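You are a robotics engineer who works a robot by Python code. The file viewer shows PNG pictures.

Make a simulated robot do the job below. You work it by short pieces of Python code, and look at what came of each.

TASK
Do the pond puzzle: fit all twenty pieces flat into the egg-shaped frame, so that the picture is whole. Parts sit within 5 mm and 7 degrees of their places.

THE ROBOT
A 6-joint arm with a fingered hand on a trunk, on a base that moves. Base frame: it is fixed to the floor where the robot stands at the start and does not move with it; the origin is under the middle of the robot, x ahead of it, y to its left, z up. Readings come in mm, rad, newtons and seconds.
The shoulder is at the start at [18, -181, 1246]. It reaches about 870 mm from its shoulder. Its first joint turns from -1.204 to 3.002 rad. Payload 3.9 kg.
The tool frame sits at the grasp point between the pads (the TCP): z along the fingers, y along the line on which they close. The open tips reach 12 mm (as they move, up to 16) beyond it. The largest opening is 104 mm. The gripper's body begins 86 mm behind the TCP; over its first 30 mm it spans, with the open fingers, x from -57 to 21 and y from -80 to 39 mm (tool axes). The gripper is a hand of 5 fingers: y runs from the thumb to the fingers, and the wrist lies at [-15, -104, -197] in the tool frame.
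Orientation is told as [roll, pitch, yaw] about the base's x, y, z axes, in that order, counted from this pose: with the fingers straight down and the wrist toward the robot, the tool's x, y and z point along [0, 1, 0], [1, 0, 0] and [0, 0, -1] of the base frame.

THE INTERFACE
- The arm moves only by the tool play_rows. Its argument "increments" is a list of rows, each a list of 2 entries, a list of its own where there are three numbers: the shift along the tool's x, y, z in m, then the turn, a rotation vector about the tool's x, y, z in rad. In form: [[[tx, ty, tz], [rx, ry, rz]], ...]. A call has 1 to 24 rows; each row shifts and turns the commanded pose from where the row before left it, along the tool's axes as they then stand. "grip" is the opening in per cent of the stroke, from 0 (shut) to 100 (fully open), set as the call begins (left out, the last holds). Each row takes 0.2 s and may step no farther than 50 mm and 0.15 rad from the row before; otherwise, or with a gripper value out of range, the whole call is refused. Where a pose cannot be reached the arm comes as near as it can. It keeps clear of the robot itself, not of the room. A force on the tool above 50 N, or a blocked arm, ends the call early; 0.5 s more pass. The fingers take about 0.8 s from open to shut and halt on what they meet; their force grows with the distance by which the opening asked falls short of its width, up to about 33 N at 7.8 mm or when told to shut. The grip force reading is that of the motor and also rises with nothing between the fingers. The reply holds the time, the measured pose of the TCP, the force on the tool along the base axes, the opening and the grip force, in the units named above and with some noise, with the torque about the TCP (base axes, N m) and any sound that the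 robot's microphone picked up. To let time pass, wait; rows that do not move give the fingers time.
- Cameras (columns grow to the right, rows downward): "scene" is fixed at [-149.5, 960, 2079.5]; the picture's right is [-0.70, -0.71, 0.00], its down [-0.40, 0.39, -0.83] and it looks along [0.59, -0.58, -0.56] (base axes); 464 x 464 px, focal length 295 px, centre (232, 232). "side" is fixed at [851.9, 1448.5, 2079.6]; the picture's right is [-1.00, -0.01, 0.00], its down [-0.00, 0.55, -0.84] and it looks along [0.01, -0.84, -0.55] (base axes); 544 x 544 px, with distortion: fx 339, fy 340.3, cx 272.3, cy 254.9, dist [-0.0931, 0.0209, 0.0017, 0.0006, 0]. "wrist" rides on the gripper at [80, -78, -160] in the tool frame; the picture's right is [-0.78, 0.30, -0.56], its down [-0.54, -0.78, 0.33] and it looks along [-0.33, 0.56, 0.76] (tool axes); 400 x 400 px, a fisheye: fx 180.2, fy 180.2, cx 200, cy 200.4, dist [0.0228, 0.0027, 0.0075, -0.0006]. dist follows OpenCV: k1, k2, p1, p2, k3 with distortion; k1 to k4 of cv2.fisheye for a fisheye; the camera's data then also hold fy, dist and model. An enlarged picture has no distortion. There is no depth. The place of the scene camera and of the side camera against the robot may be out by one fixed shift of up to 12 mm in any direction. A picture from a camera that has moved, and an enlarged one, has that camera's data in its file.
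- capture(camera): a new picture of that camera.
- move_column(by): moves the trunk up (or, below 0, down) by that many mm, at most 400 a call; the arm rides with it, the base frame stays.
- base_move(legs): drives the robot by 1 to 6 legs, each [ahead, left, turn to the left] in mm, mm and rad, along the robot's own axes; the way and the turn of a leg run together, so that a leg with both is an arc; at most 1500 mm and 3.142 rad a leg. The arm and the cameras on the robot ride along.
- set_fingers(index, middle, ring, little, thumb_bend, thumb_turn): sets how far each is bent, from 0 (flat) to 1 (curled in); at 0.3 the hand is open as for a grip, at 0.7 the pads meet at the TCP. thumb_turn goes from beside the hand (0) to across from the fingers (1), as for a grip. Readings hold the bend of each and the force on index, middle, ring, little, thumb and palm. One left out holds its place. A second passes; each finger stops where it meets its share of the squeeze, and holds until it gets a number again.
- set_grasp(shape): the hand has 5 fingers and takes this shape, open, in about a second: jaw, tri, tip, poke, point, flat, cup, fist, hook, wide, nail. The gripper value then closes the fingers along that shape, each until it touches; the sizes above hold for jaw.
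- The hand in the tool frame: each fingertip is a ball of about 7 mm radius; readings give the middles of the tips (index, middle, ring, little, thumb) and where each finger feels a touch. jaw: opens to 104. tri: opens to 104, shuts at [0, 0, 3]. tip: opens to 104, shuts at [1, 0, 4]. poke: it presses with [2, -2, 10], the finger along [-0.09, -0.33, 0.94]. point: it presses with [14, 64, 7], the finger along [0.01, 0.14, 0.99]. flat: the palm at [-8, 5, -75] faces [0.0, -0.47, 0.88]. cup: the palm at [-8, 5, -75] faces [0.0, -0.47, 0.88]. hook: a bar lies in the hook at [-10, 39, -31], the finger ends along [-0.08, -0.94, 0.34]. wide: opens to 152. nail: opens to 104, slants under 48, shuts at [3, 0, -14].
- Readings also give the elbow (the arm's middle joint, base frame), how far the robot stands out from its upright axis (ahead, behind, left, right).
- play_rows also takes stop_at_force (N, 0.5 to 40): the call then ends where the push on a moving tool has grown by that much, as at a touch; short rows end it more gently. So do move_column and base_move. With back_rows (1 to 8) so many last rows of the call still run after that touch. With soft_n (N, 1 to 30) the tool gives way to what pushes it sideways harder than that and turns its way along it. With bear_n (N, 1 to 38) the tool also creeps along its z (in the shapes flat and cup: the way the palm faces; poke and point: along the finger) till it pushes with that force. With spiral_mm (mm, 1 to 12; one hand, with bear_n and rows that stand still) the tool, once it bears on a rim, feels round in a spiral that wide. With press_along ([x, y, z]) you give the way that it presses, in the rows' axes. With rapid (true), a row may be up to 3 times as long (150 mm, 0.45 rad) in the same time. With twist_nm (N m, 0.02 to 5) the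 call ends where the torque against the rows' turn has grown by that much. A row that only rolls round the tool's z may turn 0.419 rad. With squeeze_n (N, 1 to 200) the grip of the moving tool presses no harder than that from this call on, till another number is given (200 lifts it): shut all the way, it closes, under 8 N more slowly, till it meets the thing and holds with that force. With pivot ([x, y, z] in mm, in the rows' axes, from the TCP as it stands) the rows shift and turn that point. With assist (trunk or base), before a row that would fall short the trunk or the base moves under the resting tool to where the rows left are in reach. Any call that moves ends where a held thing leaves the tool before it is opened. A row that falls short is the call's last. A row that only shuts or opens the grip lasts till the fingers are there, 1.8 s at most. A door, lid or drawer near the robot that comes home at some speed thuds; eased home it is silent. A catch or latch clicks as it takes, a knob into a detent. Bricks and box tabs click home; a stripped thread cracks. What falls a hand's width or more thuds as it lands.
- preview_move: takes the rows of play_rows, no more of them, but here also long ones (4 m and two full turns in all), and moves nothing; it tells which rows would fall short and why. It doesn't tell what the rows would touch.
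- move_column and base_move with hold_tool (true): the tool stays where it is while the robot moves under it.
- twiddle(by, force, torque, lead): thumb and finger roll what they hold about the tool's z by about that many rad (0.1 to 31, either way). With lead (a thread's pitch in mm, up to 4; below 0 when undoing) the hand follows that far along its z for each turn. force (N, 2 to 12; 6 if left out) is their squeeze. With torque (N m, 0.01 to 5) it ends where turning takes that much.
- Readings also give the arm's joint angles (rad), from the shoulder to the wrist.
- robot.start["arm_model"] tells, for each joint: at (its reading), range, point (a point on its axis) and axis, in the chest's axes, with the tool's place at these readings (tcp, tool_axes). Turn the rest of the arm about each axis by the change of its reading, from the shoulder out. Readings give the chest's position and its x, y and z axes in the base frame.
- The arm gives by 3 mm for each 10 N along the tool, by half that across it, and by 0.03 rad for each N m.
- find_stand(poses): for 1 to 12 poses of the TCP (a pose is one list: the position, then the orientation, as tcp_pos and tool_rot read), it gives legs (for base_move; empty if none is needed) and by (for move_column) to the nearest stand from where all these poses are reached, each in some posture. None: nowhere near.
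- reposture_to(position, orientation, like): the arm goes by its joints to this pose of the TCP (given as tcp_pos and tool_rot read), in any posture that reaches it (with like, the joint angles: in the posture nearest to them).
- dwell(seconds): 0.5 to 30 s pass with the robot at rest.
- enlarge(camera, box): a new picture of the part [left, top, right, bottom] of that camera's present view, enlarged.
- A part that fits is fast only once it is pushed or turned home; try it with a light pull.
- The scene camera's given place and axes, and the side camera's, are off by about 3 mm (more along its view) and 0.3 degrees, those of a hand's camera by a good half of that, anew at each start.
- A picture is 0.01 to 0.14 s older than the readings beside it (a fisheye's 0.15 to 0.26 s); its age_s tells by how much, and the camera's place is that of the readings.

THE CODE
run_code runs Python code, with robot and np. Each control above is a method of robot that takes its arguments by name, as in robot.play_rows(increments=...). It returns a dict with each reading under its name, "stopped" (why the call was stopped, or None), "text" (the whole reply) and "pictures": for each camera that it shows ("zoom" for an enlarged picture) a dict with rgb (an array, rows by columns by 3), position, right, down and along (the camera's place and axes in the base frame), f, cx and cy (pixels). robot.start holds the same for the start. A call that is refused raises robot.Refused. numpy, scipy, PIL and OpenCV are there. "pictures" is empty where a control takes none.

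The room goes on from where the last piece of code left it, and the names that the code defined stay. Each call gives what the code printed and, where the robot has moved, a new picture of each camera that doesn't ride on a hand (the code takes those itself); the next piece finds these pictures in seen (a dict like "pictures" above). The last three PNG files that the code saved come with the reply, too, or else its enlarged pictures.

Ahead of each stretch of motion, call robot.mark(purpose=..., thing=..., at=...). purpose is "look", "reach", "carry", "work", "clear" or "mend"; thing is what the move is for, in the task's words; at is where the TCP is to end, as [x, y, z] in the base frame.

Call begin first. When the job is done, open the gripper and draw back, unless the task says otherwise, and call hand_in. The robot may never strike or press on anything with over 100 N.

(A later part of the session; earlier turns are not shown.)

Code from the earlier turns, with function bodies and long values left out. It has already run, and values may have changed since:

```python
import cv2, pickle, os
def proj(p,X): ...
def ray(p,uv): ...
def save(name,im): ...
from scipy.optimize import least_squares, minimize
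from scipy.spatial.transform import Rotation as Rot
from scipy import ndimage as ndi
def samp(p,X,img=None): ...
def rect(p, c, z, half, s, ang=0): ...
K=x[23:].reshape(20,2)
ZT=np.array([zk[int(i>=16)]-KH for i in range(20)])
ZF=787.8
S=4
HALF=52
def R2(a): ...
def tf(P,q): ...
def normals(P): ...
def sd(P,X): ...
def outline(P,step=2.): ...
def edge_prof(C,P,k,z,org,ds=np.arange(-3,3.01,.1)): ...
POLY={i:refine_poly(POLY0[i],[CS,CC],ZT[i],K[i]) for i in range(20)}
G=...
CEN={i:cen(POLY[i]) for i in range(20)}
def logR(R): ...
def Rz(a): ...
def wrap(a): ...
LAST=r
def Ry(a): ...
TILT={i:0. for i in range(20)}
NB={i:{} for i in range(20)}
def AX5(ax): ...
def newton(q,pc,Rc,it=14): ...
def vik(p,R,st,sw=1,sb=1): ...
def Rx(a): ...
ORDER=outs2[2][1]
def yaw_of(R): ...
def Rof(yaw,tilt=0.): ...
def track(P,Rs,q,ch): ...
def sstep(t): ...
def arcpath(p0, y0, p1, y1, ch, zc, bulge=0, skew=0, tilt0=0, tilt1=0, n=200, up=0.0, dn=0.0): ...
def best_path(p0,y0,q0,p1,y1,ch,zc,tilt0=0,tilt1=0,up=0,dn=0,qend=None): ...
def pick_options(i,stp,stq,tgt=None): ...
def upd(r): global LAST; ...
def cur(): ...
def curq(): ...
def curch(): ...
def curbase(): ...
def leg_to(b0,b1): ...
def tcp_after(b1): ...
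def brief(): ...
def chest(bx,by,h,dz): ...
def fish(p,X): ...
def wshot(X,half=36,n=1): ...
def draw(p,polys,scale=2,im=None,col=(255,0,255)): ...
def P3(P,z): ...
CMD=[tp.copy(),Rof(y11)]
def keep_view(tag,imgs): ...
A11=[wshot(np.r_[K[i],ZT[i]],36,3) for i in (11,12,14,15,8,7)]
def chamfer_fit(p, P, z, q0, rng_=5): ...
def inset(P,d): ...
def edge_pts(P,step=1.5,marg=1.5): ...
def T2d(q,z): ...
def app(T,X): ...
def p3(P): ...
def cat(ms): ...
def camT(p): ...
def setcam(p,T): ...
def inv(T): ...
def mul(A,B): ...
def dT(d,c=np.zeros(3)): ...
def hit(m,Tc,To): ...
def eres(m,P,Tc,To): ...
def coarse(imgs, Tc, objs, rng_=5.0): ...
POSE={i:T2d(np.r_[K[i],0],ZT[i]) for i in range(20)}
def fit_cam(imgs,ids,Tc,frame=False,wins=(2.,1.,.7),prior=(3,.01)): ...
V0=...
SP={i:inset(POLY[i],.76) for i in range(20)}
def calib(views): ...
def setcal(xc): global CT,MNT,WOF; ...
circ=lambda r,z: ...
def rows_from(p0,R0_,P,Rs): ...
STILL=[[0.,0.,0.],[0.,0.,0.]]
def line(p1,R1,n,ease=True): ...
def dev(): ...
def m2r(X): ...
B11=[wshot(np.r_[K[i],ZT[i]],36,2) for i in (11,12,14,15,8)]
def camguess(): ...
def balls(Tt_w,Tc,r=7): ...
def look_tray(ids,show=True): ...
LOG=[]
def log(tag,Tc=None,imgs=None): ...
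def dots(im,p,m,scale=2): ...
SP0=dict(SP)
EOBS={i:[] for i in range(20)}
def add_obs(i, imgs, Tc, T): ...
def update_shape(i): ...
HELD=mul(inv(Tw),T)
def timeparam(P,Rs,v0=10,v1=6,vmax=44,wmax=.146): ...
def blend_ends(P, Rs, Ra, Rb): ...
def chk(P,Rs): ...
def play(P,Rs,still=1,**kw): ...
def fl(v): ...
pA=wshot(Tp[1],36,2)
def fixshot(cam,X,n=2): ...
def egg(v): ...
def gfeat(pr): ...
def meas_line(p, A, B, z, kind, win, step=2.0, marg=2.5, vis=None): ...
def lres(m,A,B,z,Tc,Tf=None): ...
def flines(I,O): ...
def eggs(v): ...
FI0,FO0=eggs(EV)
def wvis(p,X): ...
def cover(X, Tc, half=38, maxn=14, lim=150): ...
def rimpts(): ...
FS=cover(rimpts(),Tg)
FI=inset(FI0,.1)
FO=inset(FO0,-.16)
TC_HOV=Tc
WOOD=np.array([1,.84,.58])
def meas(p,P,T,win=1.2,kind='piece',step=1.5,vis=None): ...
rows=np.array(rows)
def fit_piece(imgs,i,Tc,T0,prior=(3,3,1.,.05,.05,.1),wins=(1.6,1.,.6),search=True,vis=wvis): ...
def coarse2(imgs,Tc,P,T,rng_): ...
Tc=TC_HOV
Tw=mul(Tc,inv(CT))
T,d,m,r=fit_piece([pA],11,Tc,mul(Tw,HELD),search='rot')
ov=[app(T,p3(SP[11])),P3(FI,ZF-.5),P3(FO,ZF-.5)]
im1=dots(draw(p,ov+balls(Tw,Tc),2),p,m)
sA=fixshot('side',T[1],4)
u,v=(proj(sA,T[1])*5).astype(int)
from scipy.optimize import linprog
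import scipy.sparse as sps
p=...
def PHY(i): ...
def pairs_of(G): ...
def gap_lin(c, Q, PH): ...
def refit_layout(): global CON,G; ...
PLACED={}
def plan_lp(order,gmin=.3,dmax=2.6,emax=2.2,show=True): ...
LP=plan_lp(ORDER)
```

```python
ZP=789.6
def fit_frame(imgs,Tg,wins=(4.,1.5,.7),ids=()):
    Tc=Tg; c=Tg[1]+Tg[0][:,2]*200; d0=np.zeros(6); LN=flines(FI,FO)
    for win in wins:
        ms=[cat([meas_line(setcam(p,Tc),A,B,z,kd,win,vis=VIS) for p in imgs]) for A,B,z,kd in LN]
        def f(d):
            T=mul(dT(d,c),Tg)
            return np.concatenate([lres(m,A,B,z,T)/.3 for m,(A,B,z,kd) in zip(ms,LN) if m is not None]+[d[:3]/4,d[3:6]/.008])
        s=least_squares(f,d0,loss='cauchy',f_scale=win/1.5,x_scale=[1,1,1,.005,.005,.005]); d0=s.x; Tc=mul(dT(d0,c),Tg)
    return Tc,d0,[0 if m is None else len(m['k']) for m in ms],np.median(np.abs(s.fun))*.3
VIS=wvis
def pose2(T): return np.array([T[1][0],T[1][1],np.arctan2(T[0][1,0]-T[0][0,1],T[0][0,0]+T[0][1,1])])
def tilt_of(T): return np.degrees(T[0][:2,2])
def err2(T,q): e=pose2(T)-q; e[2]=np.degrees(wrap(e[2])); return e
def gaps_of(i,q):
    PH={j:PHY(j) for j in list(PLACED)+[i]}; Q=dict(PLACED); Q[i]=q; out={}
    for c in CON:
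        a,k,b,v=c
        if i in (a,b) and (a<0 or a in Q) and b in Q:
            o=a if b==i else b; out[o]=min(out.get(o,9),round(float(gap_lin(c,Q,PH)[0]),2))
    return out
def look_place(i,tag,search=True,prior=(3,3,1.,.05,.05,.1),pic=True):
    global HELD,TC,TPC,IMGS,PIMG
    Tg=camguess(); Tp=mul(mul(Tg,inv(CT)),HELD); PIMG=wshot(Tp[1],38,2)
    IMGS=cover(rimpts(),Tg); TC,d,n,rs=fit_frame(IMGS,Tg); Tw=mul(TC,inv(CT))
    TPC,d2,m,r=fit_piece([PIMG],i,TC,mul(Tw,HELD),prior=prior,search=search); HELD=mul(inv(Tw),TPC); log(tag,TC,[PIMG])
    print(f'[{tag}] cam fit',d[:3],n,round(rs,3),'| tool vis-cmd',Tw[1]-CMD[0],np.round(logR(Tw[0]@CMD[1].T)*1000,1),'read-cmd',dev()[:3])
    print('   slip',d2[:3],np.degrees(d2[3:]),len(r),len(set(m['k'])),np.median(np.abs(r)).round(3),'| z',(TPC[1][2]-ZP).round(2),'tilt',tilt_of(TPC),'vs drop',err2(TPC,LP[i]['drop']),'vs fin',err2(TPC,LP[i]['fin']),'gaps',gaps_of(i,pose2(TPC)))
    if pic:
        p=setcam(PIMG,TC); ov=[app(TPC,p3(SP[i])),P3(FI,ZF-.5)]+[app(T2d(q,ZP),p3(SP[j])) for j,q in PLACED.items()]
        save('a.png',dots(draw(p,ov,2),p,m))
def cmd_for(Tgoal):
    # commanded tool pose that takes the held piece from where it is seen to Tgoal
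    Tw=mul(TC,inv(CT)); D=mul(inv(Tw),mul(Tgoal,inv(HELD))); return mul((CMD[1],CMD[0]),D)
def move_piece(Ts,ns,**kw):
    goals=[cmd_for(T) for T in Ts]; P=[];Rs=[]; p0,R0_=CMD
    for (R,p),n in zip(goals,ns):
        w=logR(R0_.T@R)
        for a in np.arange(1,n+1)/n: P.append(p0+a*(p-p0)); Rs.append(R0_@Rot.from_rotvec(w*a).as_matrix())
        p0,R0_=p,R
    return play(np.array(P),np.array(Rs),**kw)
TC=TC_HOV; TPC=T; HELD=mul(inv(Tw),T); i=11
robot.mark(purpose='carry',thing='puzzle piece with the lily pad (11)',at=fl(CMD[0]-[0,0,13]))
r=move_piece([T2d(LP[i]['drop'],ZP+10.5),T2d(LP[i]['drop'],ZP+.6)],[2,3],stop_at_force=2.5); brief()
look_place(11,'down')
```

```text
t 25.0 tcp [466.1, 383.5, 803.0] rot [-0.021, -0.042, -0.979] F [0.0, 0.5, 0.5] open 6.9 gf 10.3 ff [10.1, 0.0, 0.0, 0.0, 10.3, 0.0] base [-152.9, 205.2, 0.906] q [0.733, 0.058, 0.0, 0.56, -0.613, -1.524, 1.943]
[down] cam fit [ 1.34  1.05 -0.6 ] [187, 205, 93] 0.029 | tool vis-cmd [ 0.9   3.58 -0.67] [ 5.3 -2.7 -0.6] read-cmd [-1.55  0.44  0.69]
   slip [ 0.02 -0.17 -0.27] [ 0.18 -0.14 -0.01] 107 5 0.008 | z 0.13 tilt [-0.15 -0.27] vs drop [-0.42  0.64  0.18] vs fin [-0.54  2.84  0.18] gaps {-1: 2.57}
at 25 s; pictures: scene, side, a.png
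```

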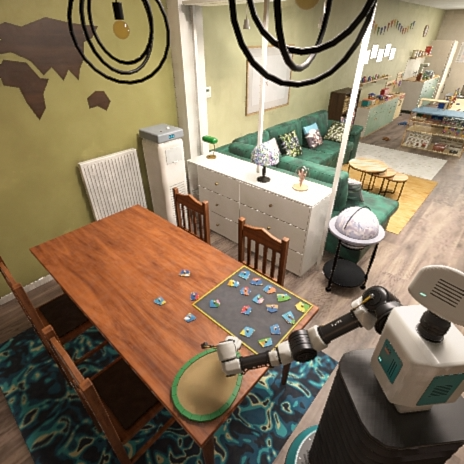

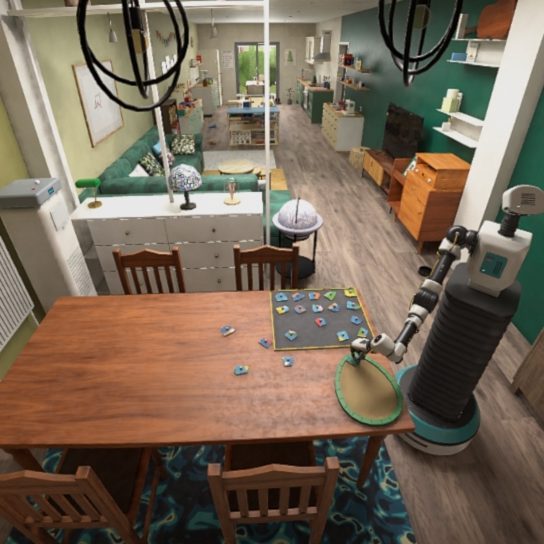

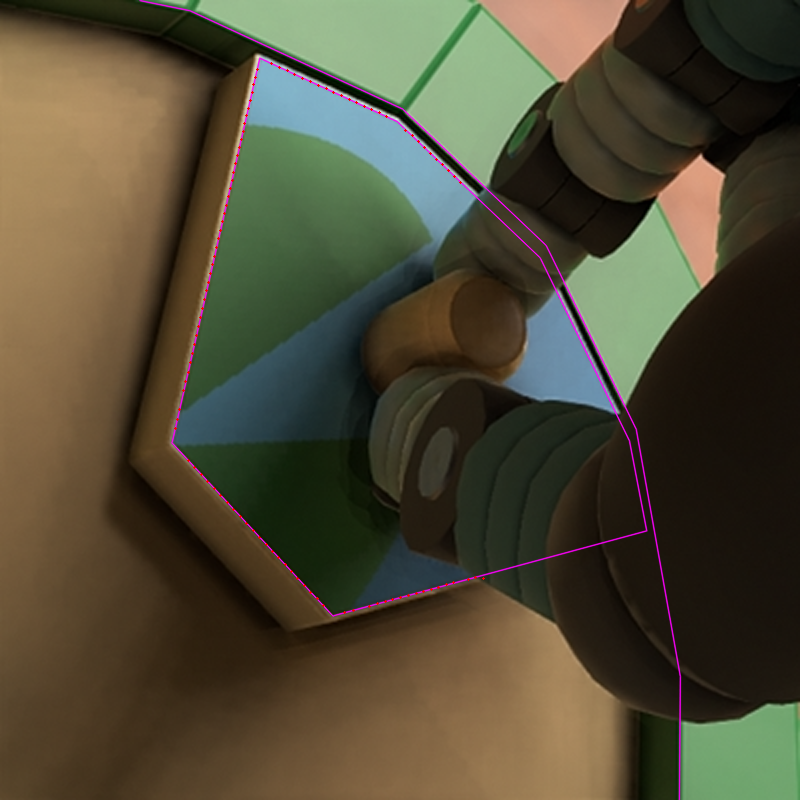

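```python
r=move_piece([T2d(LP[i]['fin']+[0,-.2,0],ZP+.1)],[2],stop_at_force=2.5); brief()
look_place(11,'slid',search=False)
```

```text
t 25.8 tcp [467.2, 381.1, 802.7] rot [-0.029, -0.042, -0.988] F [0.1, 0.8, 1.0] open 7.4 gf 10.0 ff [9.1, 0.0, 0.0, 0.0, 10.8, 0.1] base [-152.9, 205.2, 0.906] q [0.737, 0.063, 0.0, 0.553, -0.606, -1.531, 1.941]
[slid] cam fit [ 0.63  0.53 -0.22] [183, 205, 75] 0.029 | tool vis-cmd [ 0.64  3.55 -0.6 ] [ 6.4  0.4 -3.1] read-cmd [-1.02  1.02  0.39]
   slip [-0.04  0.6   0.15] [ 0.34 -0.37 -0.17] 107 5 0.008 | z 0.33 tilt [-0.19 -0.4 ] vs drop [-0.22 -1.83 -0.31] vs fin [-0.34  0.37 -0.31] gaps {-1: 0.61}
at 26 s; pictures: scene, side, a.png
```

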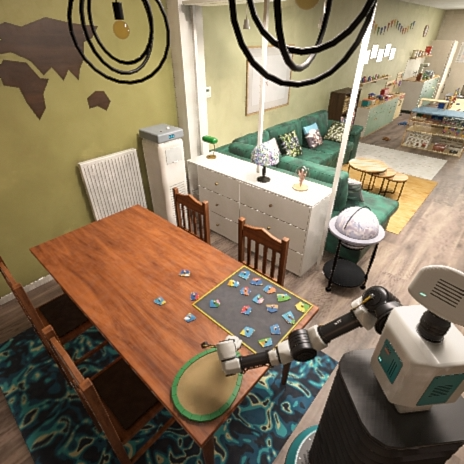

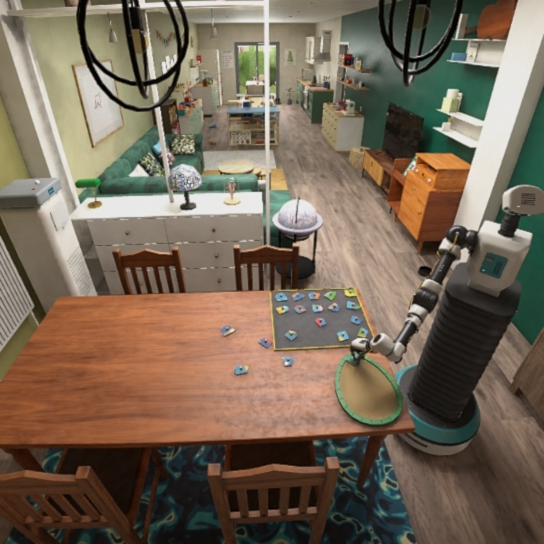

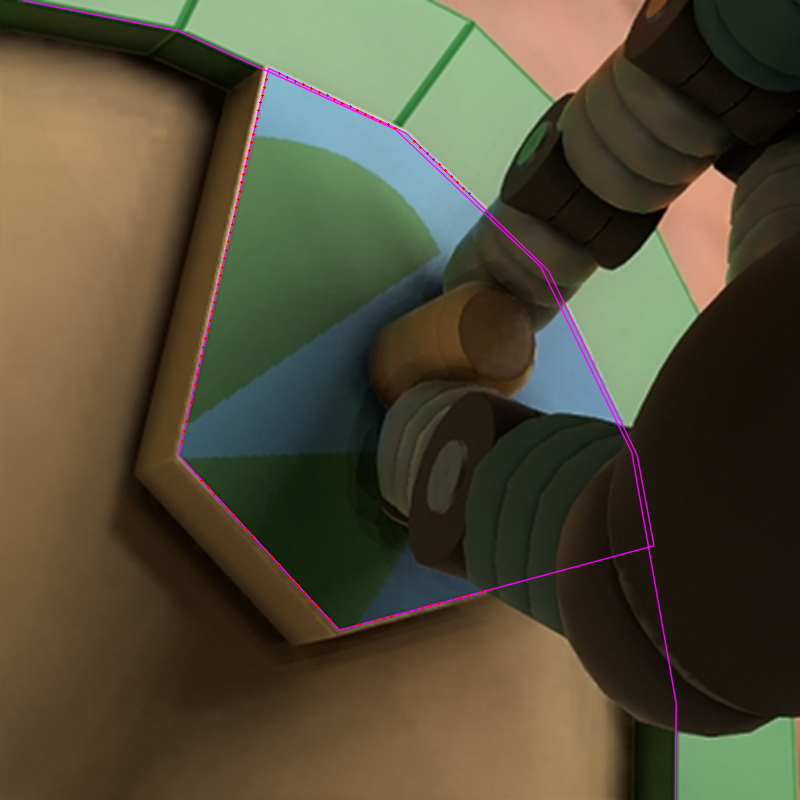

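```python
robot.mark(purpose='clear',thing='puzzle piece with the lily pad (11)',at=fl(CMD[0]))
r=upd(robot.play_rows(increments=[STILL],grip=27)); brief(); print(LAST['fingertips'])
look_place(11,'open',search=True,prior=(3,3,3,.002,.002,.1))
for zp in (789.,789.3,789.6,789.9):
    T,d,m,r=fit_piece([PIMG],11,TC,T2d(pose2(TPC),zp),prior=(3,3,.01,.0001,.0001,.1),search=False); print(zp,err2(T,G[11]),gaps_of(11,pose2(T)),np.median(np.abs(r)))
```

```text
t 27.1 tcp [468.2, 378.1, 802.7] rot [-0.027, -0.046, -0.988] F [0.2, -0.8, -0.4] open 30.0 gf 0.1 ff [0.0, 0.0, 0.0, 0.1, 0.2, 0.0] base [-152.9, 205.1, 0.906] q [0.735, 0.065, 0.0, 0.553, -0.606, -1.531, 1.941]
[[1.9, 20.7, 4.4], [-9.2, -4.3, -48.4], [-24.5, -6.8, -58.1], [-35.6, -7.9, -63.7], [0.1, -23.5, 3.1]]
[open] cam fit [ 0.06  2.28 -0.7 ] [186, 199, 73] 0.038 | tool vis-cmd [ 1.07  2.38 -0.93] [ 4.2  2.1 -6. ] read-cmd [-0.02 -1.98  0.39]
   slip [-0.4   1.56  0.59] [-0.01  0.01  0.23] 89 4 0.009 | z 0.58 tilt [-0.08 -0.26] vs drop [-0.2  -1.48 -0.25] vs fin [-0.32  0.72 -0.25] gaps {-1: 0.91}
789.0 [-0.37 -0.18 -0.76] {-1: 0.28} 0.06729740077475732
789.3 [-0.39  0.   -0.71] {-1: 0.47} 0.05585509073820916
789.6 [-0.4   0.17 -0.65] {-1: 0.61} 0.03208172907428952
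789.9 [-0.41  0.34 -0.58] {-1: 0.74} 0.014054486426312393
at 27 s; pictures: scene, side, a.png
```

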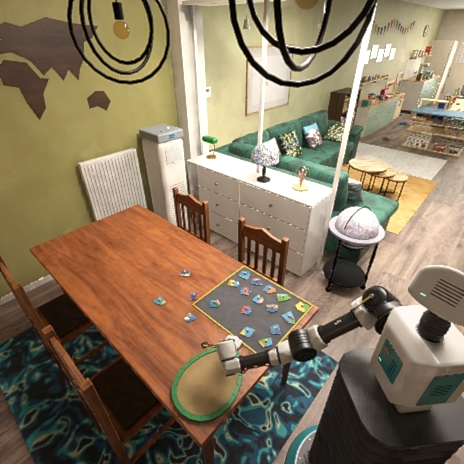

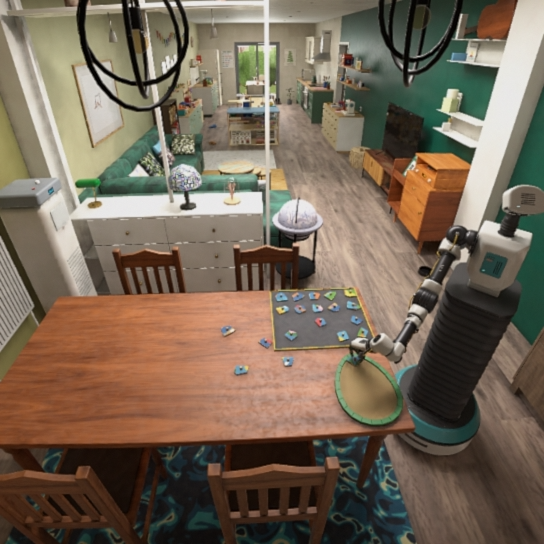

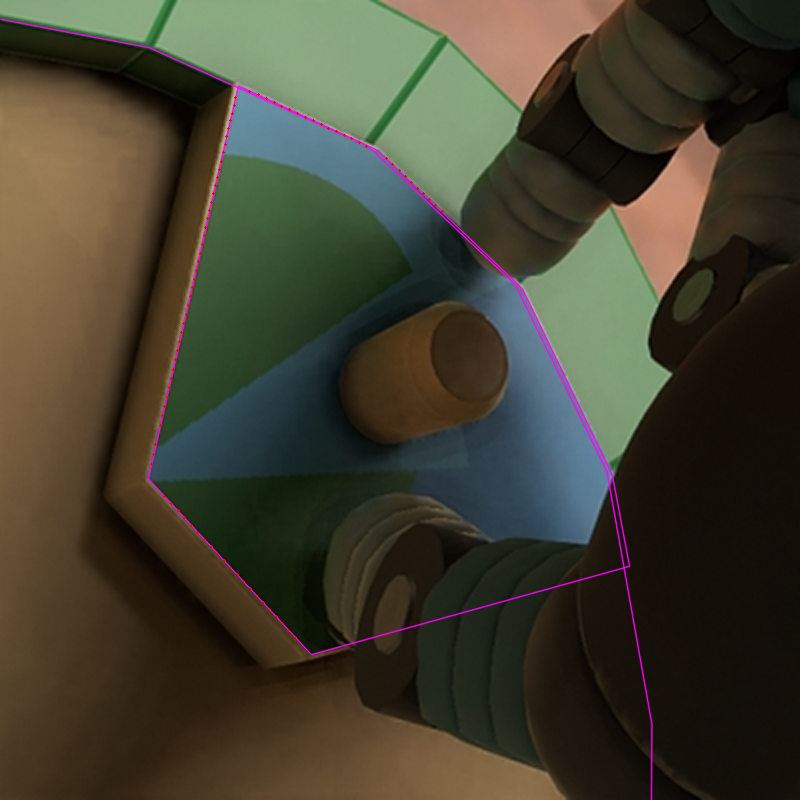

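```python
ZP=789.9
NAME={0:'reed stems',1:'orange fish head',2:'orange fish body',3:'bank and duck tail',4:'duck head',5:'duck body',6:'orange fish tail',7:'water lily',8:'purple pebble',9:'cattails',10:'red fish body',11:'lily pad',12:'deep water',13:'lily pad and petal',14:'duck back',15:'duck beak',16:'white pebble',17:'red fish head',18:'white fish',19:'duck breast'}
def nm(i): return f'puzzle piece ({NAME[i]})'
def settle(i):
    T,d,m,r=fit_piece([PIMG],i,TC,T2d(pose2(TPC),ZP),prior=(3,3,.01,.0001,.0001,.1),search=False); PLACED[i]=pose2(T); PLACED[i][2]=G[i][2]+wrap(PLACED[i][2]-G[i][2]); POSE[i]=T2d(PLACED[i],ZP)
    print('placed',i,'vs nominal',err2(T,G[i]),gaps_of(i,PLACED[i]))
settle(11)
def choose_yaw(i,stp,stq,show=True,ref=None):
    yw,mp,mq,qp,qq=pick_options(i,stp,stq); mq2=np.minimum(mq,np.minimum(np.roll(mq,1),np.roll(mq,-1))+.05); m=np.minimum(mp,mq2)
    if show: print('yaws',[(int(round(np.degrees(y))),round(float(v),2)) for y,v in zip(yw,m) if v>max(.1,m.max()-.2)])
    ref=yaw_of(CMD[1]) if ref is None else ref
    k=(np.minimum(m,.38)-np.abs(wrap(yw-ref))*.03).argmax(); return yw[k],m[k],qp[k],qq[k]
def knob(i): return app(POSE[i],np.r_[CEN[i],0])
GOFF=np.array([1.,-.6,12.5])
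def plan_reach(i,yaw,zc=850,up=.12,dn=.1,h=25.5):
    R=Rof(yaw,TILT[i]); tg=m2r(knob(i)+[0,0,h])-Rof(yaw)@GOFF
    b=best_path(CMD[0],yaw_of(CMD[1]),curq(),tg,yaw,curch(),max(zc,CMD[0][2]),up=up,dn=dn,tilt1=TILT[i])
    P,Rs=timeparam(b['P'],blend_ends(b['P'],b['Rs'],CMD[1],R),v0=12,v1=9)
    txt=chk(P,Rs).split('\n')[0]; print('reach',i,'yaw',round(np.degrees(yaw)),'margin',b['mc'][:4],'turn',round(np.degrees(b['dy'])),b['bulge'],b['skew'],'rows',len(P),'q',b['Q'][-1],txt)
    return P,Rs,(b['m']>.05 and txt.startswith('every'))
def look_pick(i,tag,refine=True):
    global TC,PIMG
    Tg=camguess(); w=setcam({},Tg); ids=[i]
    for j in sorted(range(20),key=lambda j:np.linalg.norm(POSE[j][1]-POSE[i][1])):
        if j!=i and j not in PLACED and len(ids)<6 and np.linalg.norm(POSE[j][1]-POSE[i][1])<230:
            X=app(POSE[j],p3(SP[j]))
            if wvis(w,X).mean()>.7 and np.hypot(*(fish(w,X)-200).T).max()<165: ids.append(j)
    imgs=[wshot(POSE[j][1],38,2 if j==i else 1) for j in ids]; PIMG=imgs[0]
    TC,d,ob=fit_cam(imgs,ids,Tg,prior=(1.5,.004)); log(tag,TC,imgs); Tw=mul(TC,inv(CT))
    if refine:
        POSE[i]=add_obs(i,imgs[:1],TC,POSE[i]); update_shape(i)
    m=meas(setcam(PIMG,TC),SP[i],POSE[i],.6,step=1.,vis=wvis)
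    print(f'[{tag}] ids',ids,'cam fit',d[:3],'res',[round(float(np.median(np.abs(eres(m_,P,TC,T)))),2) for m_,P,T in ob],'vis-cmd',Tw[1]-CMD[0],'knob in tool',app(inv(Tw),knob(i)),'shape change',np.abs(SP[i]-SP0[i]).max().round(2))
    p=setcam(PIMG,TC); save('a.png',dots(draw(p,[app(POSE[i],p3(SP[i]))],2),p,m))
def fit_cam(imgs,ids,Tc,frame=False,wins=(1.6,1.,.7),prior=(3,.01)):
    c=Tc[1]+Tc[0][:,2]*200; T0=Tc; sh=coarse2(imgs[:1],Tc,SP[ids[0]],POSE[ids[0]],6.)[0]; Tc=(Tc[0],Tc[1]-sh); d0=np.r_[-sh,0,0,0]
    for win in wins:
        ob=[(cat([meas(setcam(p,Tc),SP[i],POSE[i],win,vis=wvis)]),SP[i],POSE[i]) for i,p in zip(ids,imgs)]; ob=[o for o in ob if o[0] is not None]
        f=lambda d:np.concatenate([eres(m,P,mul(dT(d,c),T0),T)/.6 for m,P,T in ob]+[d[:3]/prior[0]*np.array([.3,.3,1]),d[3:]/prior[1]])
        s=least_squares(f,d0,loss='soft_l1',f_scale=.4,x_scale=[1,1,1,.005,.005,.005]); d0=s.x; Tc=mul(dT(d0,c),T0)
    return Tc,d0,ob
i=7; y,m,qp,qq=choose_yaw(i,curch(),curch()); P,Rs,ok=plan_reach(i,y)
if ok:
    robot.mark(purpose='reach',thing=nm(i),at=fl(P[-1]-[0,0,25])); play(P,Rs); brief(); look_pick(i,'hover 7')
def fixed_pose(i,q0,free_z=True,z0=None):
    # pose of a lying piece from the two fixed cameras
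    z0=ZP if z0 is None else z0; T0=T2d(q0,z0); ims=[fixshot(c,T0[1],3) for c in ('side','scene')]; out=[]
    for p in ims:
        a=rect(p,q0[:2],z0,HALF,S,ang=q0[2]); out.append(a)
    return ims,out
ims,out=fixed_pose(11,PLACED[11]); ov=[app(POSE[11],p3(PHY(11))),P3(FI,ZF-.5)]
def crop(p,X,ov,s=5,h=300):
    im=cv2.copyMakeBorder(draw(p,ov,s),h,h,h,h,0); u,v=(proj(p,X)*s).astype(int)+h; return im[v-h:v+h,u-h:u+h]
save('b.png',np.hstack([crop(p,POSE[11][1],ov) for p in ims]))
```

```text
placed 11 vs nominal [-0.41  0.34 -0.58] {-1: 0.74}
yaws [(5, 0.35), (10, 0.33), (15, 0.31), (20, 0.29), (25, 0.28), (30, 0.28), (35, 0.24)]
reach 7 yaw 5 margin [0.38 0.36 0.32 1.61] turn 61 0 0 rows 14 q [-0.15  1.02  0.    1.1   0.73 -0.61  0.65] every row is in reach
t 30.9 tcp [611.8, 12.6, 825.4] rot [0.002, -0.001, 0.084] F [0.2, 0.1, 0.0] open 29.3 gf 0.0 ff [0.0, 0.0, 0.0, 0.0, 0.0, 0.1] base [-152.9, 205.1, 0.906] q [-0.201, 1.037, 0.0, 1.148, 0.705, -0.613, 0.726]
[hover 7] ids [7, 8, 10, 3, 5] cam fit [1.4  0.13 0.58] res [0.04, 0.04, 0.08, 0.09, 0.08] vis-cmd [-0.94  2.12 -0.36] knob in tool [ 0.27  0.37 38.34] shape change 0.9
at 31 s; pictures: scene, side, a.png, b.png
```

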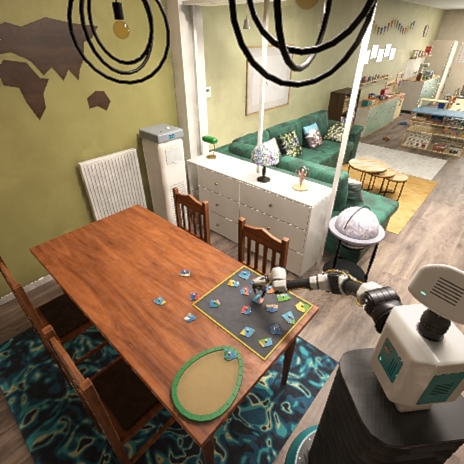

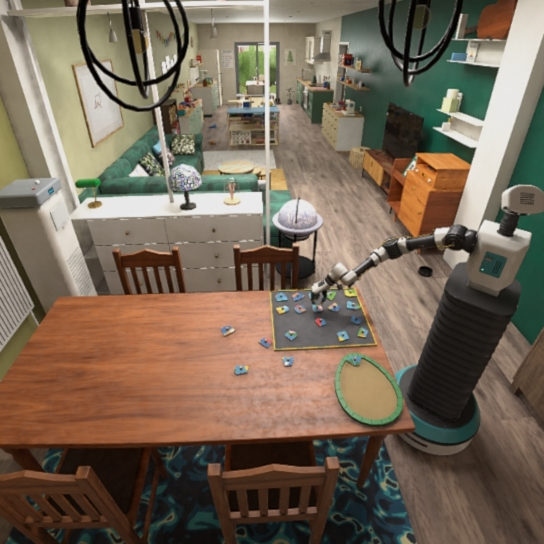

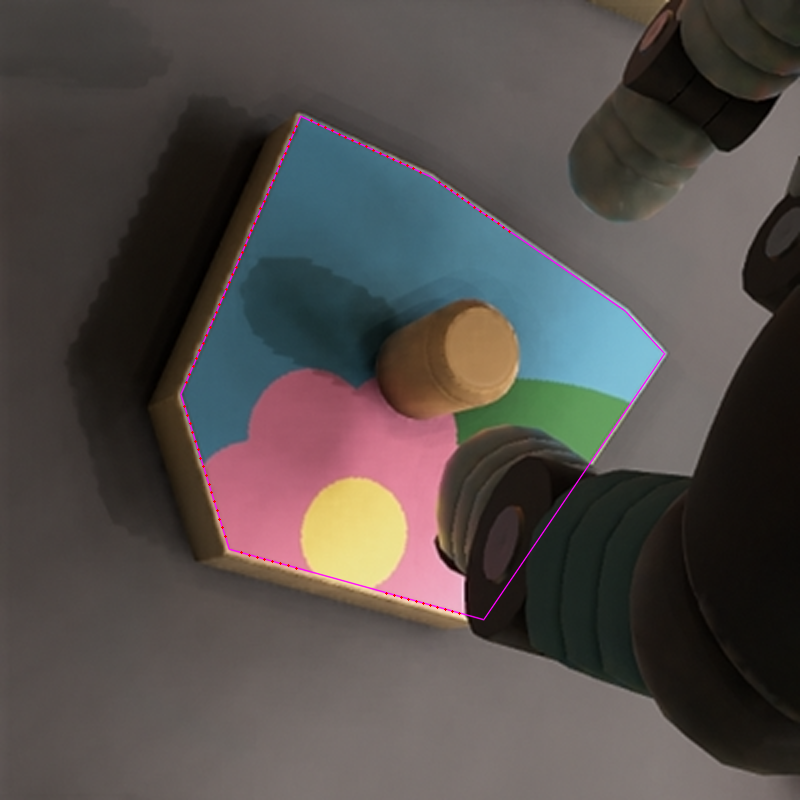

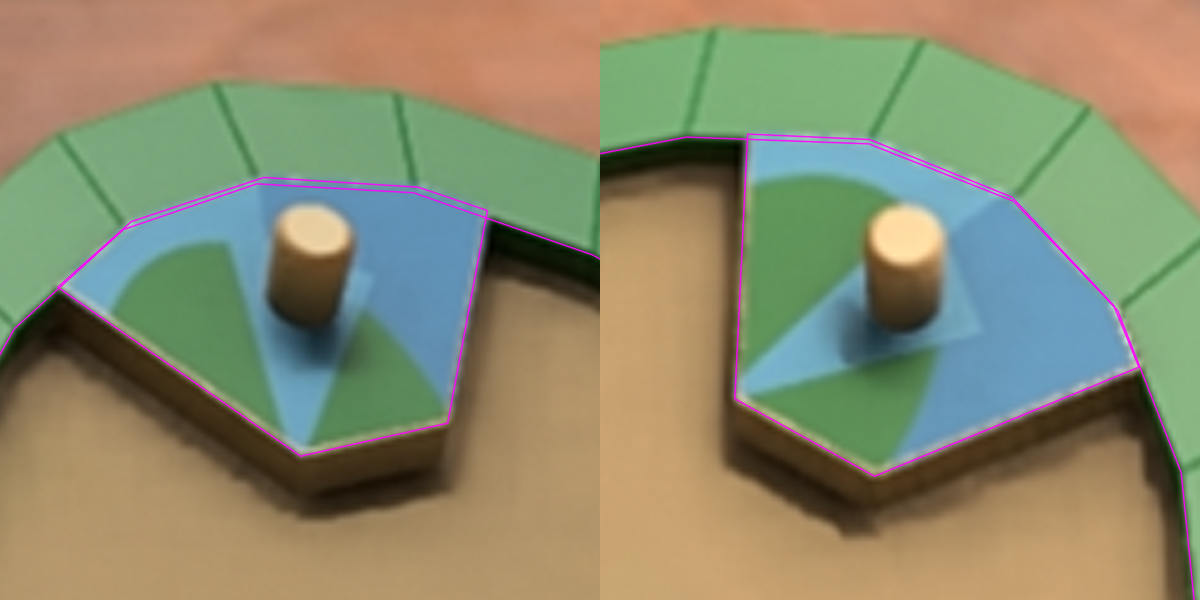

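```python
def tofish(p,pts,scale=2): return fish(p,p['position']+ray(p,np.array(pts,float)/scale))
BODY=np.array([(232,182),(238,166),(262,163),(335,230),(400,225),(400,400),(310,400),(280,310),(255,270),(225,268),(222,225)],np.float32)
def mk(polys):
    m=np.zeros((1600,1600),np.uint8)
    for P in polys: cv2.fillPoly(m,[np.round(P*4).astype(np.int32)],1)
    return cv2.dilate(m,np.ones((9,9),np.uint8))
MASK={'closed':mk([BODY,tofish(pA,[(425,245),(470,190),(490,130),(550,55),(620,0),(700,-100),(900,-100),(900,180),(720,250),(725,110),(660,170),(615,240),(585,240),(545,280),(520,300),(520,370),(347,370),(347,300)]),
   tofish(pA,[(355,430),(365,380),(430,355),(480,370),(540,390),(625,405),(660,320),(720,255),(900,200),(900,720),(760,735),(660,730),(580,680),(545,620),(450,570),(390,545),(385,505),(358,480)])]),
 'open':mk([BODY,tofish(PIMG,[(560,165),(595,95),(625,80),(620,50),(665,0),(740,-100),(950,-100),(950,300),(742,310),(742,260),(770,115),(705,170),(655,215),(605,232),(570,205)]),
   tofish(PIMG,[(430,500),(445,445),(500,418),(560,440),(590,465),(690,470),(710,400),(770,320),(950,290),(950,775),(750,775),(670,735),(645,695),(530,645),(485,645),(460,600),(430,565)])])}
def wvis(p,X):
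    uv=fish(p,X); m=MASK['closed' if LAST['opening']<16 else 'open']; k=np.clip(np.round(uv*4).astype(int),0,1599)
    return (m[k[:,1],k[:,0]]==0)&(np.hypot(uv[:,0]-200,uv[:,1]-200)<205)
VIS=wvis
fit_piece.__defaults__=fit_piece.__defaults__[:-1]+(wvis,)
w=robot.capture(camera='wrist')['pictures']['wrist']; im=cv2.resize(w['rgb'],(1600,1600),interpolation=cv2.INTER_CUBIC)
for k,c in (('open',(255,0,255)),('closed',(0,255,255))): cv2.drawContours(im,cv2.findContours(MASK[k],cv2.RETR_LIST,cv2.CHAIN_APPROX_NONE)[0],-1,c,1)
save('c.png',im[600:1200,600:1200])
EOBS[7].pop(); look_pick(7,'hover 7')
def grasp(i):
    global HELD,TC
    Tw=mul(TC,inv(CT)); want=knob(i)-Rof(yaw_of(Tw[0]))@GOFF
    robot.mark(purpose='reach',thing=nm(i),at=fl(CMD[0]+want-Tw[1]))
    r=play(*line(CMD[0]+want-Tw[1],CMD[1],4),still=0,stop_at_force=4)
    if r['stopped']: brief(); return False
    upd(robot.play_rows(increments=[STILL],grip=0,squeeze_n=10)); brief(); print('tips',LAST['fingertips'][0],LAST['fingertips'][4],'touch',LAST.get('touch'))
    Tc0=mul(mul((Tw[0],want),(np.eye(3),np.zeros(3))),CT)
    p=wshot(POSE[i][1],38,2); T,d,m,r=fit_piece([p],i,Tc0,POSE[i],prior=(3,3,1.5,.05,.05,.1),search='rot'); HELD=mul(inv((Tw[0],want)),T)
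    print('   in hand: moved',d[:3],np.degrees(d[3:]),len(r),np.median(np.abs(r)).round(3),'knob in tool',app(HELD,np.r_[CEN[i],0]))
    p=setcam(p,Tc0); save('b.png',dots(draw(p,[app(T,p3(SP[i]))],2),p,m))
    return LAST['opening']>3 and len(r)>40
print(grasp(7))
```

```text
[hover 7] ids [7, 8, 6, 10, 3, 5] cam fit [1.35 0.23 0.68] res [0.03, 0.04, 0.22, 0.1, 0.1, 0.15] vis-cmd [-0.99  2.2  -0.27] knob in tool [ 0.25  0.41 38.42] shape change 1.03
t 34.4 tcp [613.9, 10.4, 800.1] rot [0.002, 0.002, 0.083] F [0.0, -0.2, -0.2] open 9.9 gf 9.9 ff [8.8, 0.1, 0.0, 0.0, 8.7, 0.0] base [-152.9, 205.2, 0.906] q [-0.084, 0.949, 0.0, 1.026, 0.689, -0.599, 0.597]
tips [0.8, 9.1, 4.0] [-0.2, -12.9, 3.0] touch [[1.9, 5.3, 3.0], None, None, None, [0.2, -7.7, 1.9]]
   in hand: moved [-0.73 -1.27  0.68] [0.39 0.55 0.34] 105 0.014 knob in tool [-0.28 -1.4  11.83]
True
at 34 s; pictures: scene, side, c.png, a.png, b.png
```

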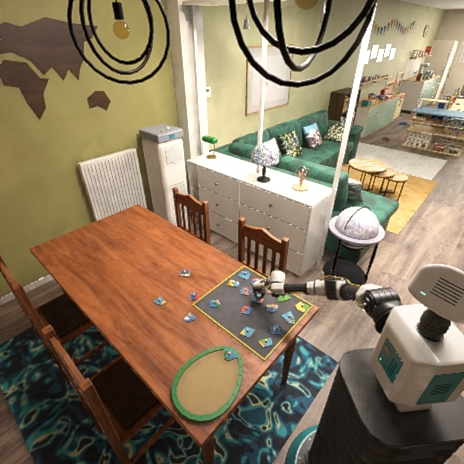

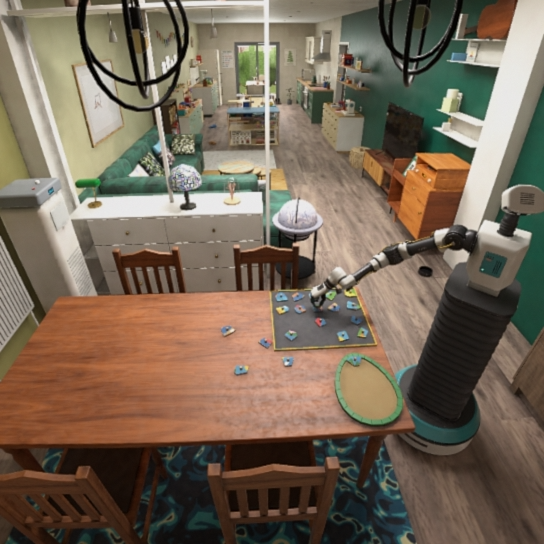

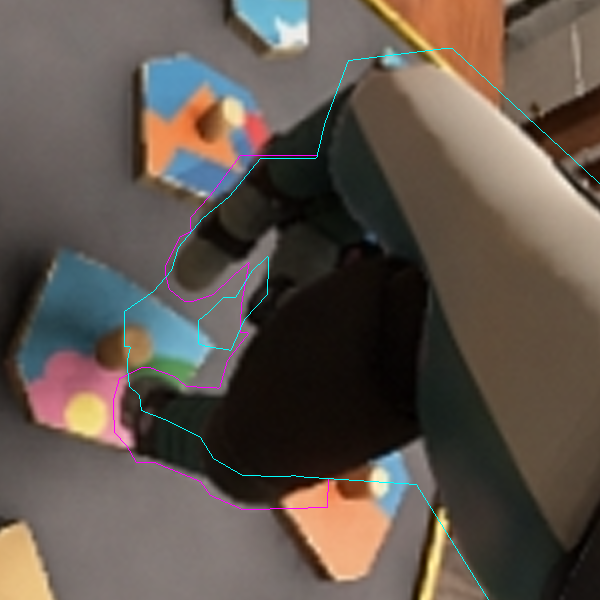

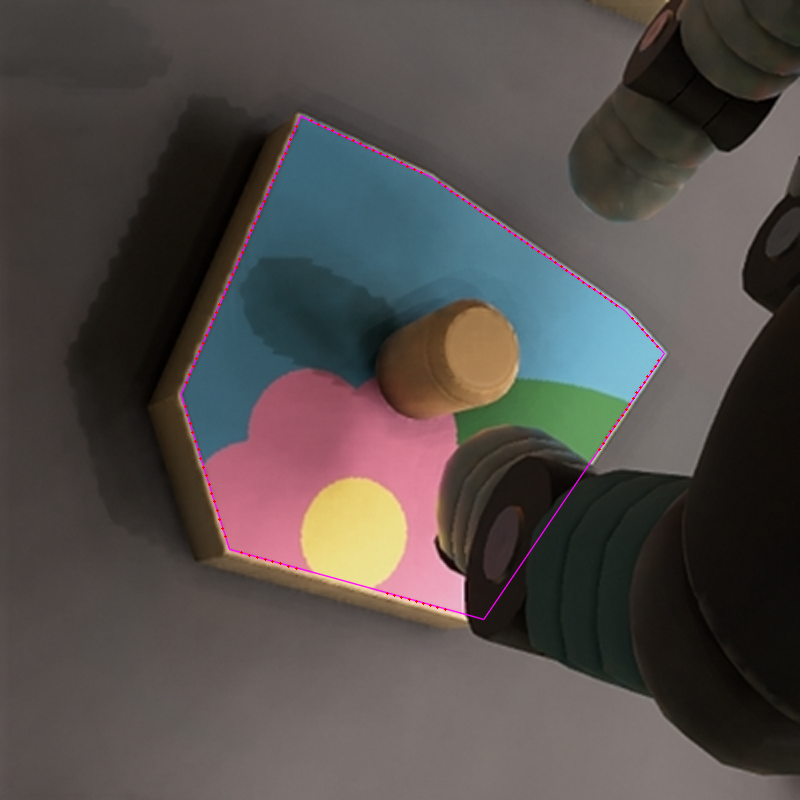

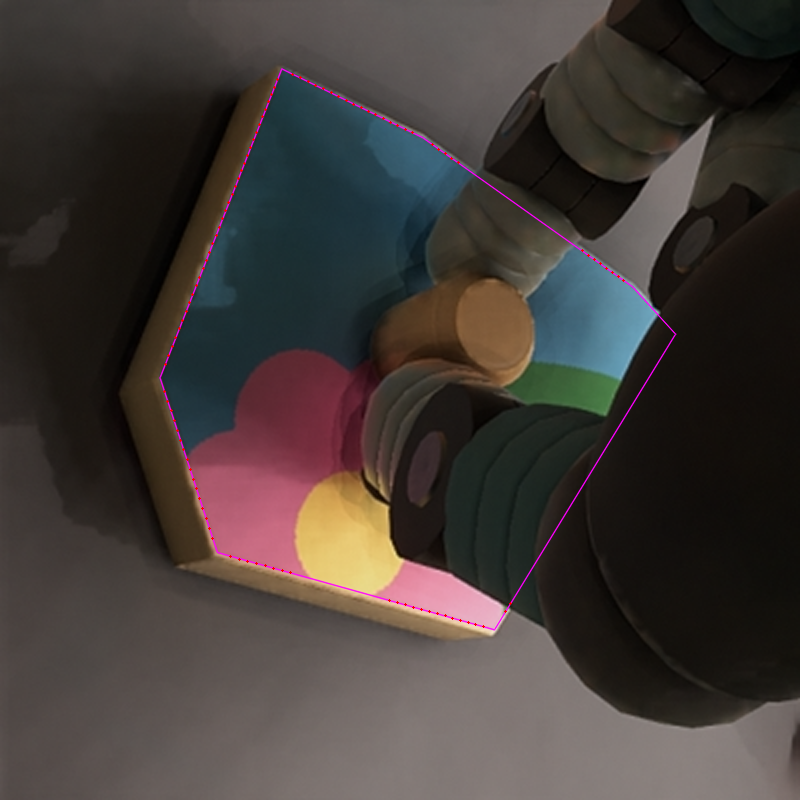

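```python
OCC=[]   # (piece, pose) that can hide things
def hidden(p,X,skip=None):
    h=np.zeros(len(X),bool); C=p['position']
    for j,T in OCC:
        if j==skip: continue
        Xl=app(inv(T),X); Cl=app(inv(T),C); P=PHY(j)
        for z in (0,-5,-10):
            t=(z-Xl[:,2])/(Cl[2]-Xl[:,2]); Y=(Xl+t[:,None]*(Cl-Xl))[:,:2]; h|=(t>.002)&(sd(P,Y)<1.2)
        for z in (4,10,17):
            t=(z-Xl[:,2])/(Cl[2]-Xl[:,2]); Y=(Xl+t[:,None]*(Cl-Xl))[:,:2]; h|=np.linalg.norm(Y-CEN[j],axis=1)<7.5
    return h
def VIS(p,X): return wvis(p,X)&~hidden(p,X)
def track_placed(j,imgs,Tc,wins=(1.3,.6),prior=(.8,.8,.015)):
    T0=POSE[j]; T=T0; d0=np.zeros(3); vis=lambda p,X:wvis(p,X)&~hidden(p,X,j)
    D=lambda d:mul(dT(np.r_[d[0],d[1],0,0,0,d[2]],T0[1]),T0)
    for win in wins:
        m=cat([meas(setcam(p,Tc),SP[j],T,win,step=1.,vis=vis) for p in imgs])
        if m is None or len(m['k'])<25: return None
        s=least_squares(lambda d:np.r_[eres(m,SP[j],Tc,D(d))/.4,d/prior*.5],d0,loss='cauchy',f_scale=win*.5,x_scale=[1,1,.03]); d0=s.x; T=D(d0)
    r=eres(m,SP[j],Tc,T); return T,d0,len(r),np.median(np.abs(r))
VB=np.array([1.0,3.0,-.5])
def look_place(i,tag,search=True,prior=(3,3,1.,.05,.05,.1),nb=True):
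    global HELD,TC,TPC,IMGS,PIMG,OCC,LP,VB
    Tg=camguess(); Tp=mul(mul(Tg,inv(CT)),HELD); PIMG=wshot(Tp[1],38,2)
    OCC=[(j,POSE[j]) for j in PLACED if j!=i]+[(i,Tp)]
    IMGS=cover(rimpts(),Tg); TC,d,n,rs=fit_frame(IMGS,Tg); Tw=mul(TC,inv(CT))
    TPC,d2,m,r=fit_piece([PIMG],i,TC,mul(Tw,HELD),prior=prior,search=search); HELD=mul(inv(Tw),TPC); log(tag,TC,[PIMG]); OCC[-1]=(i,TPC); VB=Tw[1]-CMD[0]
    print(f'[{tag}] cam fit',d[:3],n,round(rs,3),'| vis-cmd',VB,np.round(logR(Tw[0]@CMD[1].T)*1000,1),'F',LAST['contact_force'],'ff',LAST['finger forces'][0],LAST['finger forces'][4])
    if nb:
        txt=''
        for j in PLACED:
            if j!=i and (j in NB[i] or nb=='all'):
                X=app(POSE[j],p3(SP[j])); uv=fish(setcam({},TC),X)
                if np.hypot(*(uv.mean(0)-200))>150 or wvis(setcam({},TC),X).mean()<.2: txt+=f' {j}:unseen'; continue
                o=track_placed(j,[wshot(POSE[j][1],40,1)],TC)
                if o is None or o[3]>.12: txt+=f' {j}:none'; continue
                POSE[j]=o[0]; q=pose2(o[0]); q[2]=G[j][2]+wrap(q[2]-G[j][2]); PLACED[j]=q; txt+=f' {j}:{np.round(o[1]*[1,1,57.3],2)}({o[2]},{o[3]:.2f})'
        if txt: print('   neighbours moved',txt)
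        if i not in PLACED: LP=plan_lp(ORDER,show=False)
    print('   slip',d2[:3],np.degrees(d2[3:]),len(r),len(set(m['k'])),np.median(np.abs(r)).round(3),'| z',(TPC[1][2]-ZP).round(2),'tilt',tilt_of(TPC),'vs drop',err2(TPC,LP[i]['drop']),'vs fin',err2(TPC,LP[i]['fin']),'gaps',gaps_of(i,pose2(TPC)))
    p=setcam(PIMG,TC); ov=[app(TPC,p3(SP[i])),P3(FI,ZF-.5)]+[app(POSE[j],p3(SP[j])) for j in PLACED if j!=i]
    save('a.png',dots(draw(p,ov,2),p,m))
def gap_lin(c,Q,PH):
    a,k,b,v=c; X=tf(PH[b][v],Q[b])
    if a<0: n=-normals(FI)[k]; A=FI[k]; ga=None
    else:
        n=R2(Q[a][2])@normals(PH[a])[k]; A=tf(PH[a][k],Q[a]); ra=X-Q[a][:2]; ga=-np.r_[n,ra[0]*n[1]-ra[1]*n[0]]
    rb=X-Q[b][:2]; return n@(X-A),ga,np.r_[n,rb[0]*n[1]-rb[1]*n[0]]
HOV=13.5
def plan_carry(i,zc=850,up=.12,dn=.2):
    global LP
    LP=plan_lp(ORDER); R,p=mul(T2d(LP[i]['drop'],ZP+HOV),inv(HELD)); p=p-VBF
    yw=yaw_of(R@Ry(-TILT[i])); b=best_path(CMD[0],yaw_of(CMD[1]@Ry(-TILT[i])),curq(),p,yw,curch(),max(zc,CMD[0][2]),up=up,dn=dn,tilt0=TILT[i],tilt1=TILT[i])
    P,Rs=timeparam(b['P'],blend_ends(b['P'],b['Rs'],CMD[1],R))
    txt=chk(P,Rs).split('\n')[0]; print('carry',i,'margin',b['mc'][:4],'turn',round(np.degrees(b['dy'])),b['bulge'],b['skew'],'rows',len(P),'q',b['Q'][-1],txt)
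    return P,Rs,(b['m']>.05 and txt.startswith('every'))
VBF=np.array([1.0,3.0,-.5])
P,Rs,ok=plan_carry(7)
if ok:
    robot.mark(purpose='carry',thing=nm(7),at=fl(P[-1]-[0,0,HOV])); play(P,Rs); brief(); look_place(7,'hover',search='rot')
```

```text
clearances {7: 1.54, 12: 1.76, 15: 2.0, 4: 2.0, 3: 2.0, 9: 1.6, 0: 1.78, 1: 1.86, 17: 1.72, 16: 2.0, 14: 1.46, 5: 2.0, 2: 1.05, 6: 1.21, 8: 0.93, 10: 2.0, 18: 1.84, 13: 1.2, 19: 1.13} slack 0.0
carry 7 margin [0.49 0.39 0.42 1.68] turn -34 0 0 rows 16 q [ 0.75  0.09  0.    0.57 -0.6  -1.23  1.54] every row is in reach
t 38.7 tcp [511.0, 422.3, 815.0] rot [-0.008, -0.006, -0.508] F [-0.3, 0.0, -0.4] open 8.3 gf 9.6 ff [9.3, 0.0, 0.1, 0.1, 9.1, 0.0] base [-152.9, 205.2, 0.906] q [0.742, 0.091, 0.0, 0.592, -0.609, -1.241, 1.534]
[hover] cam fit [-1.53  2.11 -0.09] [192, 232, 99] 0.03 | vis-cmd [ 0.96  5.11 -1.66] [ 1.6 -0.7  2.9] F [-0.3, 0.0, -0.4] ff 9.3 9.1
   neighbours moved  11:[-0.    0.02 -0.13](81,0.03)
   slip [ 0.36 -0.62 -0.83] [-0.93 -0.29 -0.58] 110 6 0.025 | z 11.51 tilt [-0.33  0.84] vs drop [ 0.29  1.46 -0.45] vs fin [-0.17  3.66 -0.45] gaps {11: 2.79, -1: 1.61}
at 39 s; pictures: scene, side, a.png
```

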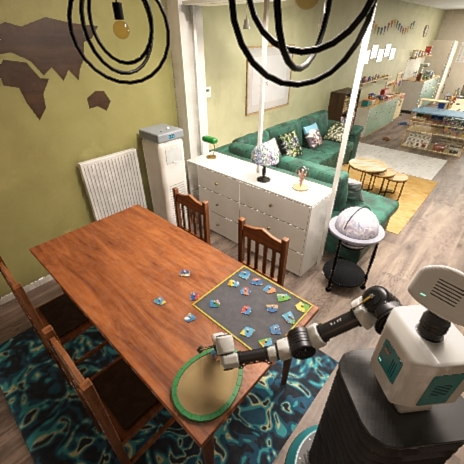

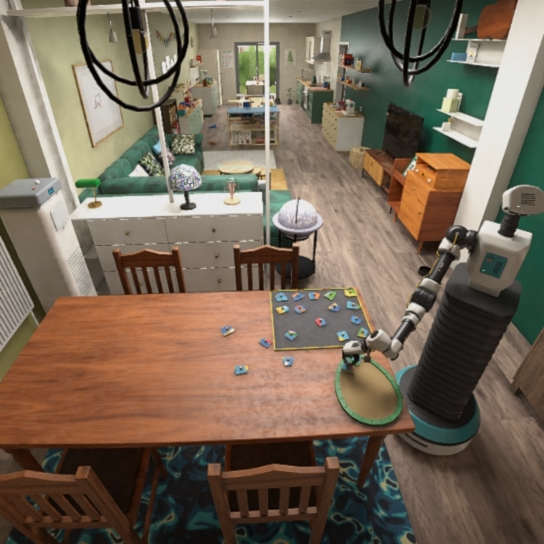

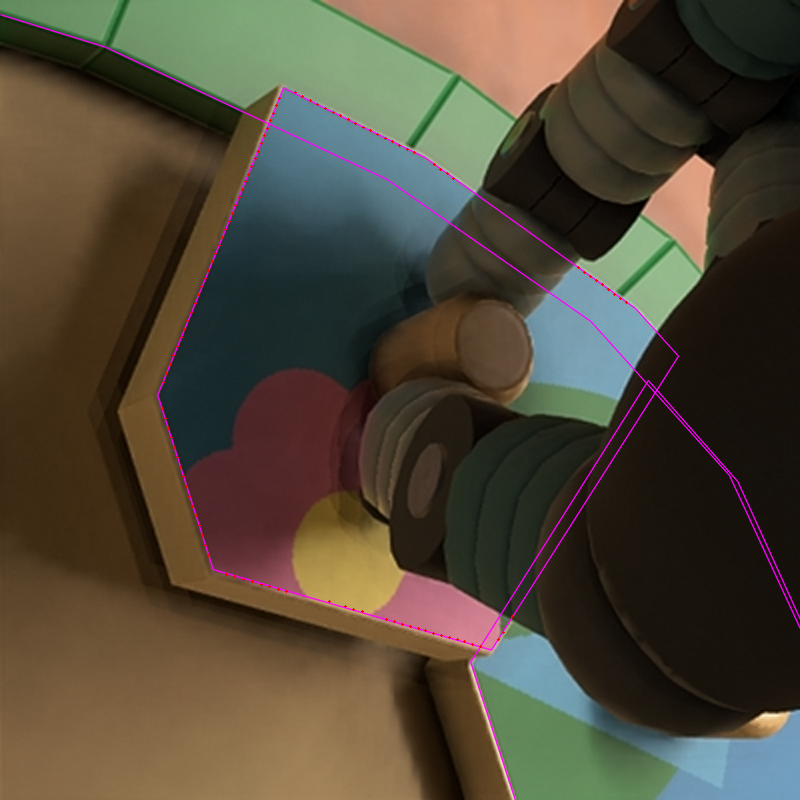

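```python
HOV=15
def lower(i,z=1.2,q=None):
    q=LP[i]['drop'] if q is None else q; z0=TPC[1][2]-ZP
    r=move_piece([T2d(q,ZP+max(min(z0-1,11.5),z)),T2d(q,ZP+z)],[1,3],stop_at_force=2.5); look_place(i,'down'); return r
def slide(i,over=.15,z=.1):
    q=LP[i]['fin'].copy(); d=q[:2]-pose2(TPC)[:2]; q[:2]+=d/np.linalg.norm(d)*over; z0=TPC[1][2]-ZP
    r=move_piece([T2d(q,ZP+max(z,min(z0,.9))),T2d(q,ZP+z)],[1,1],stop_at_force=2.5); look_place(i,'slid',search=False); return r
lower(7)
if abs(TPC[1][2]-ZP-1.2)<1.5 and np.abs(tilt_of(TPC)).max()<1.5: slide(7)
```

```text
[down] cam fit [-0.59  1.7   0.8 ] [193, 232, 94] 0.037 | vis-cmd [0.69 4.81 0.22] [ 6.4 -4.8 -4.6] F [-0.9, 0.8, -0.2] ff 8.8 8.7
   neighbours moved  11:[-0.12 -0.09  0.07](81,0.01)
   slip [ 0.06 -0.11 -0.3 ] [ 0.06 -0.11  0.03] 112 6 0.019 | z 2.77 tilt [-0.35 -0.33] vs drop [-0.06 -0.2  -0.3 ] vs fin [-0.53  2.   -0.3 ] gaps {11: 1.33, -1: 1.39}
at 40 s; pictures: scene, side, a.png
```

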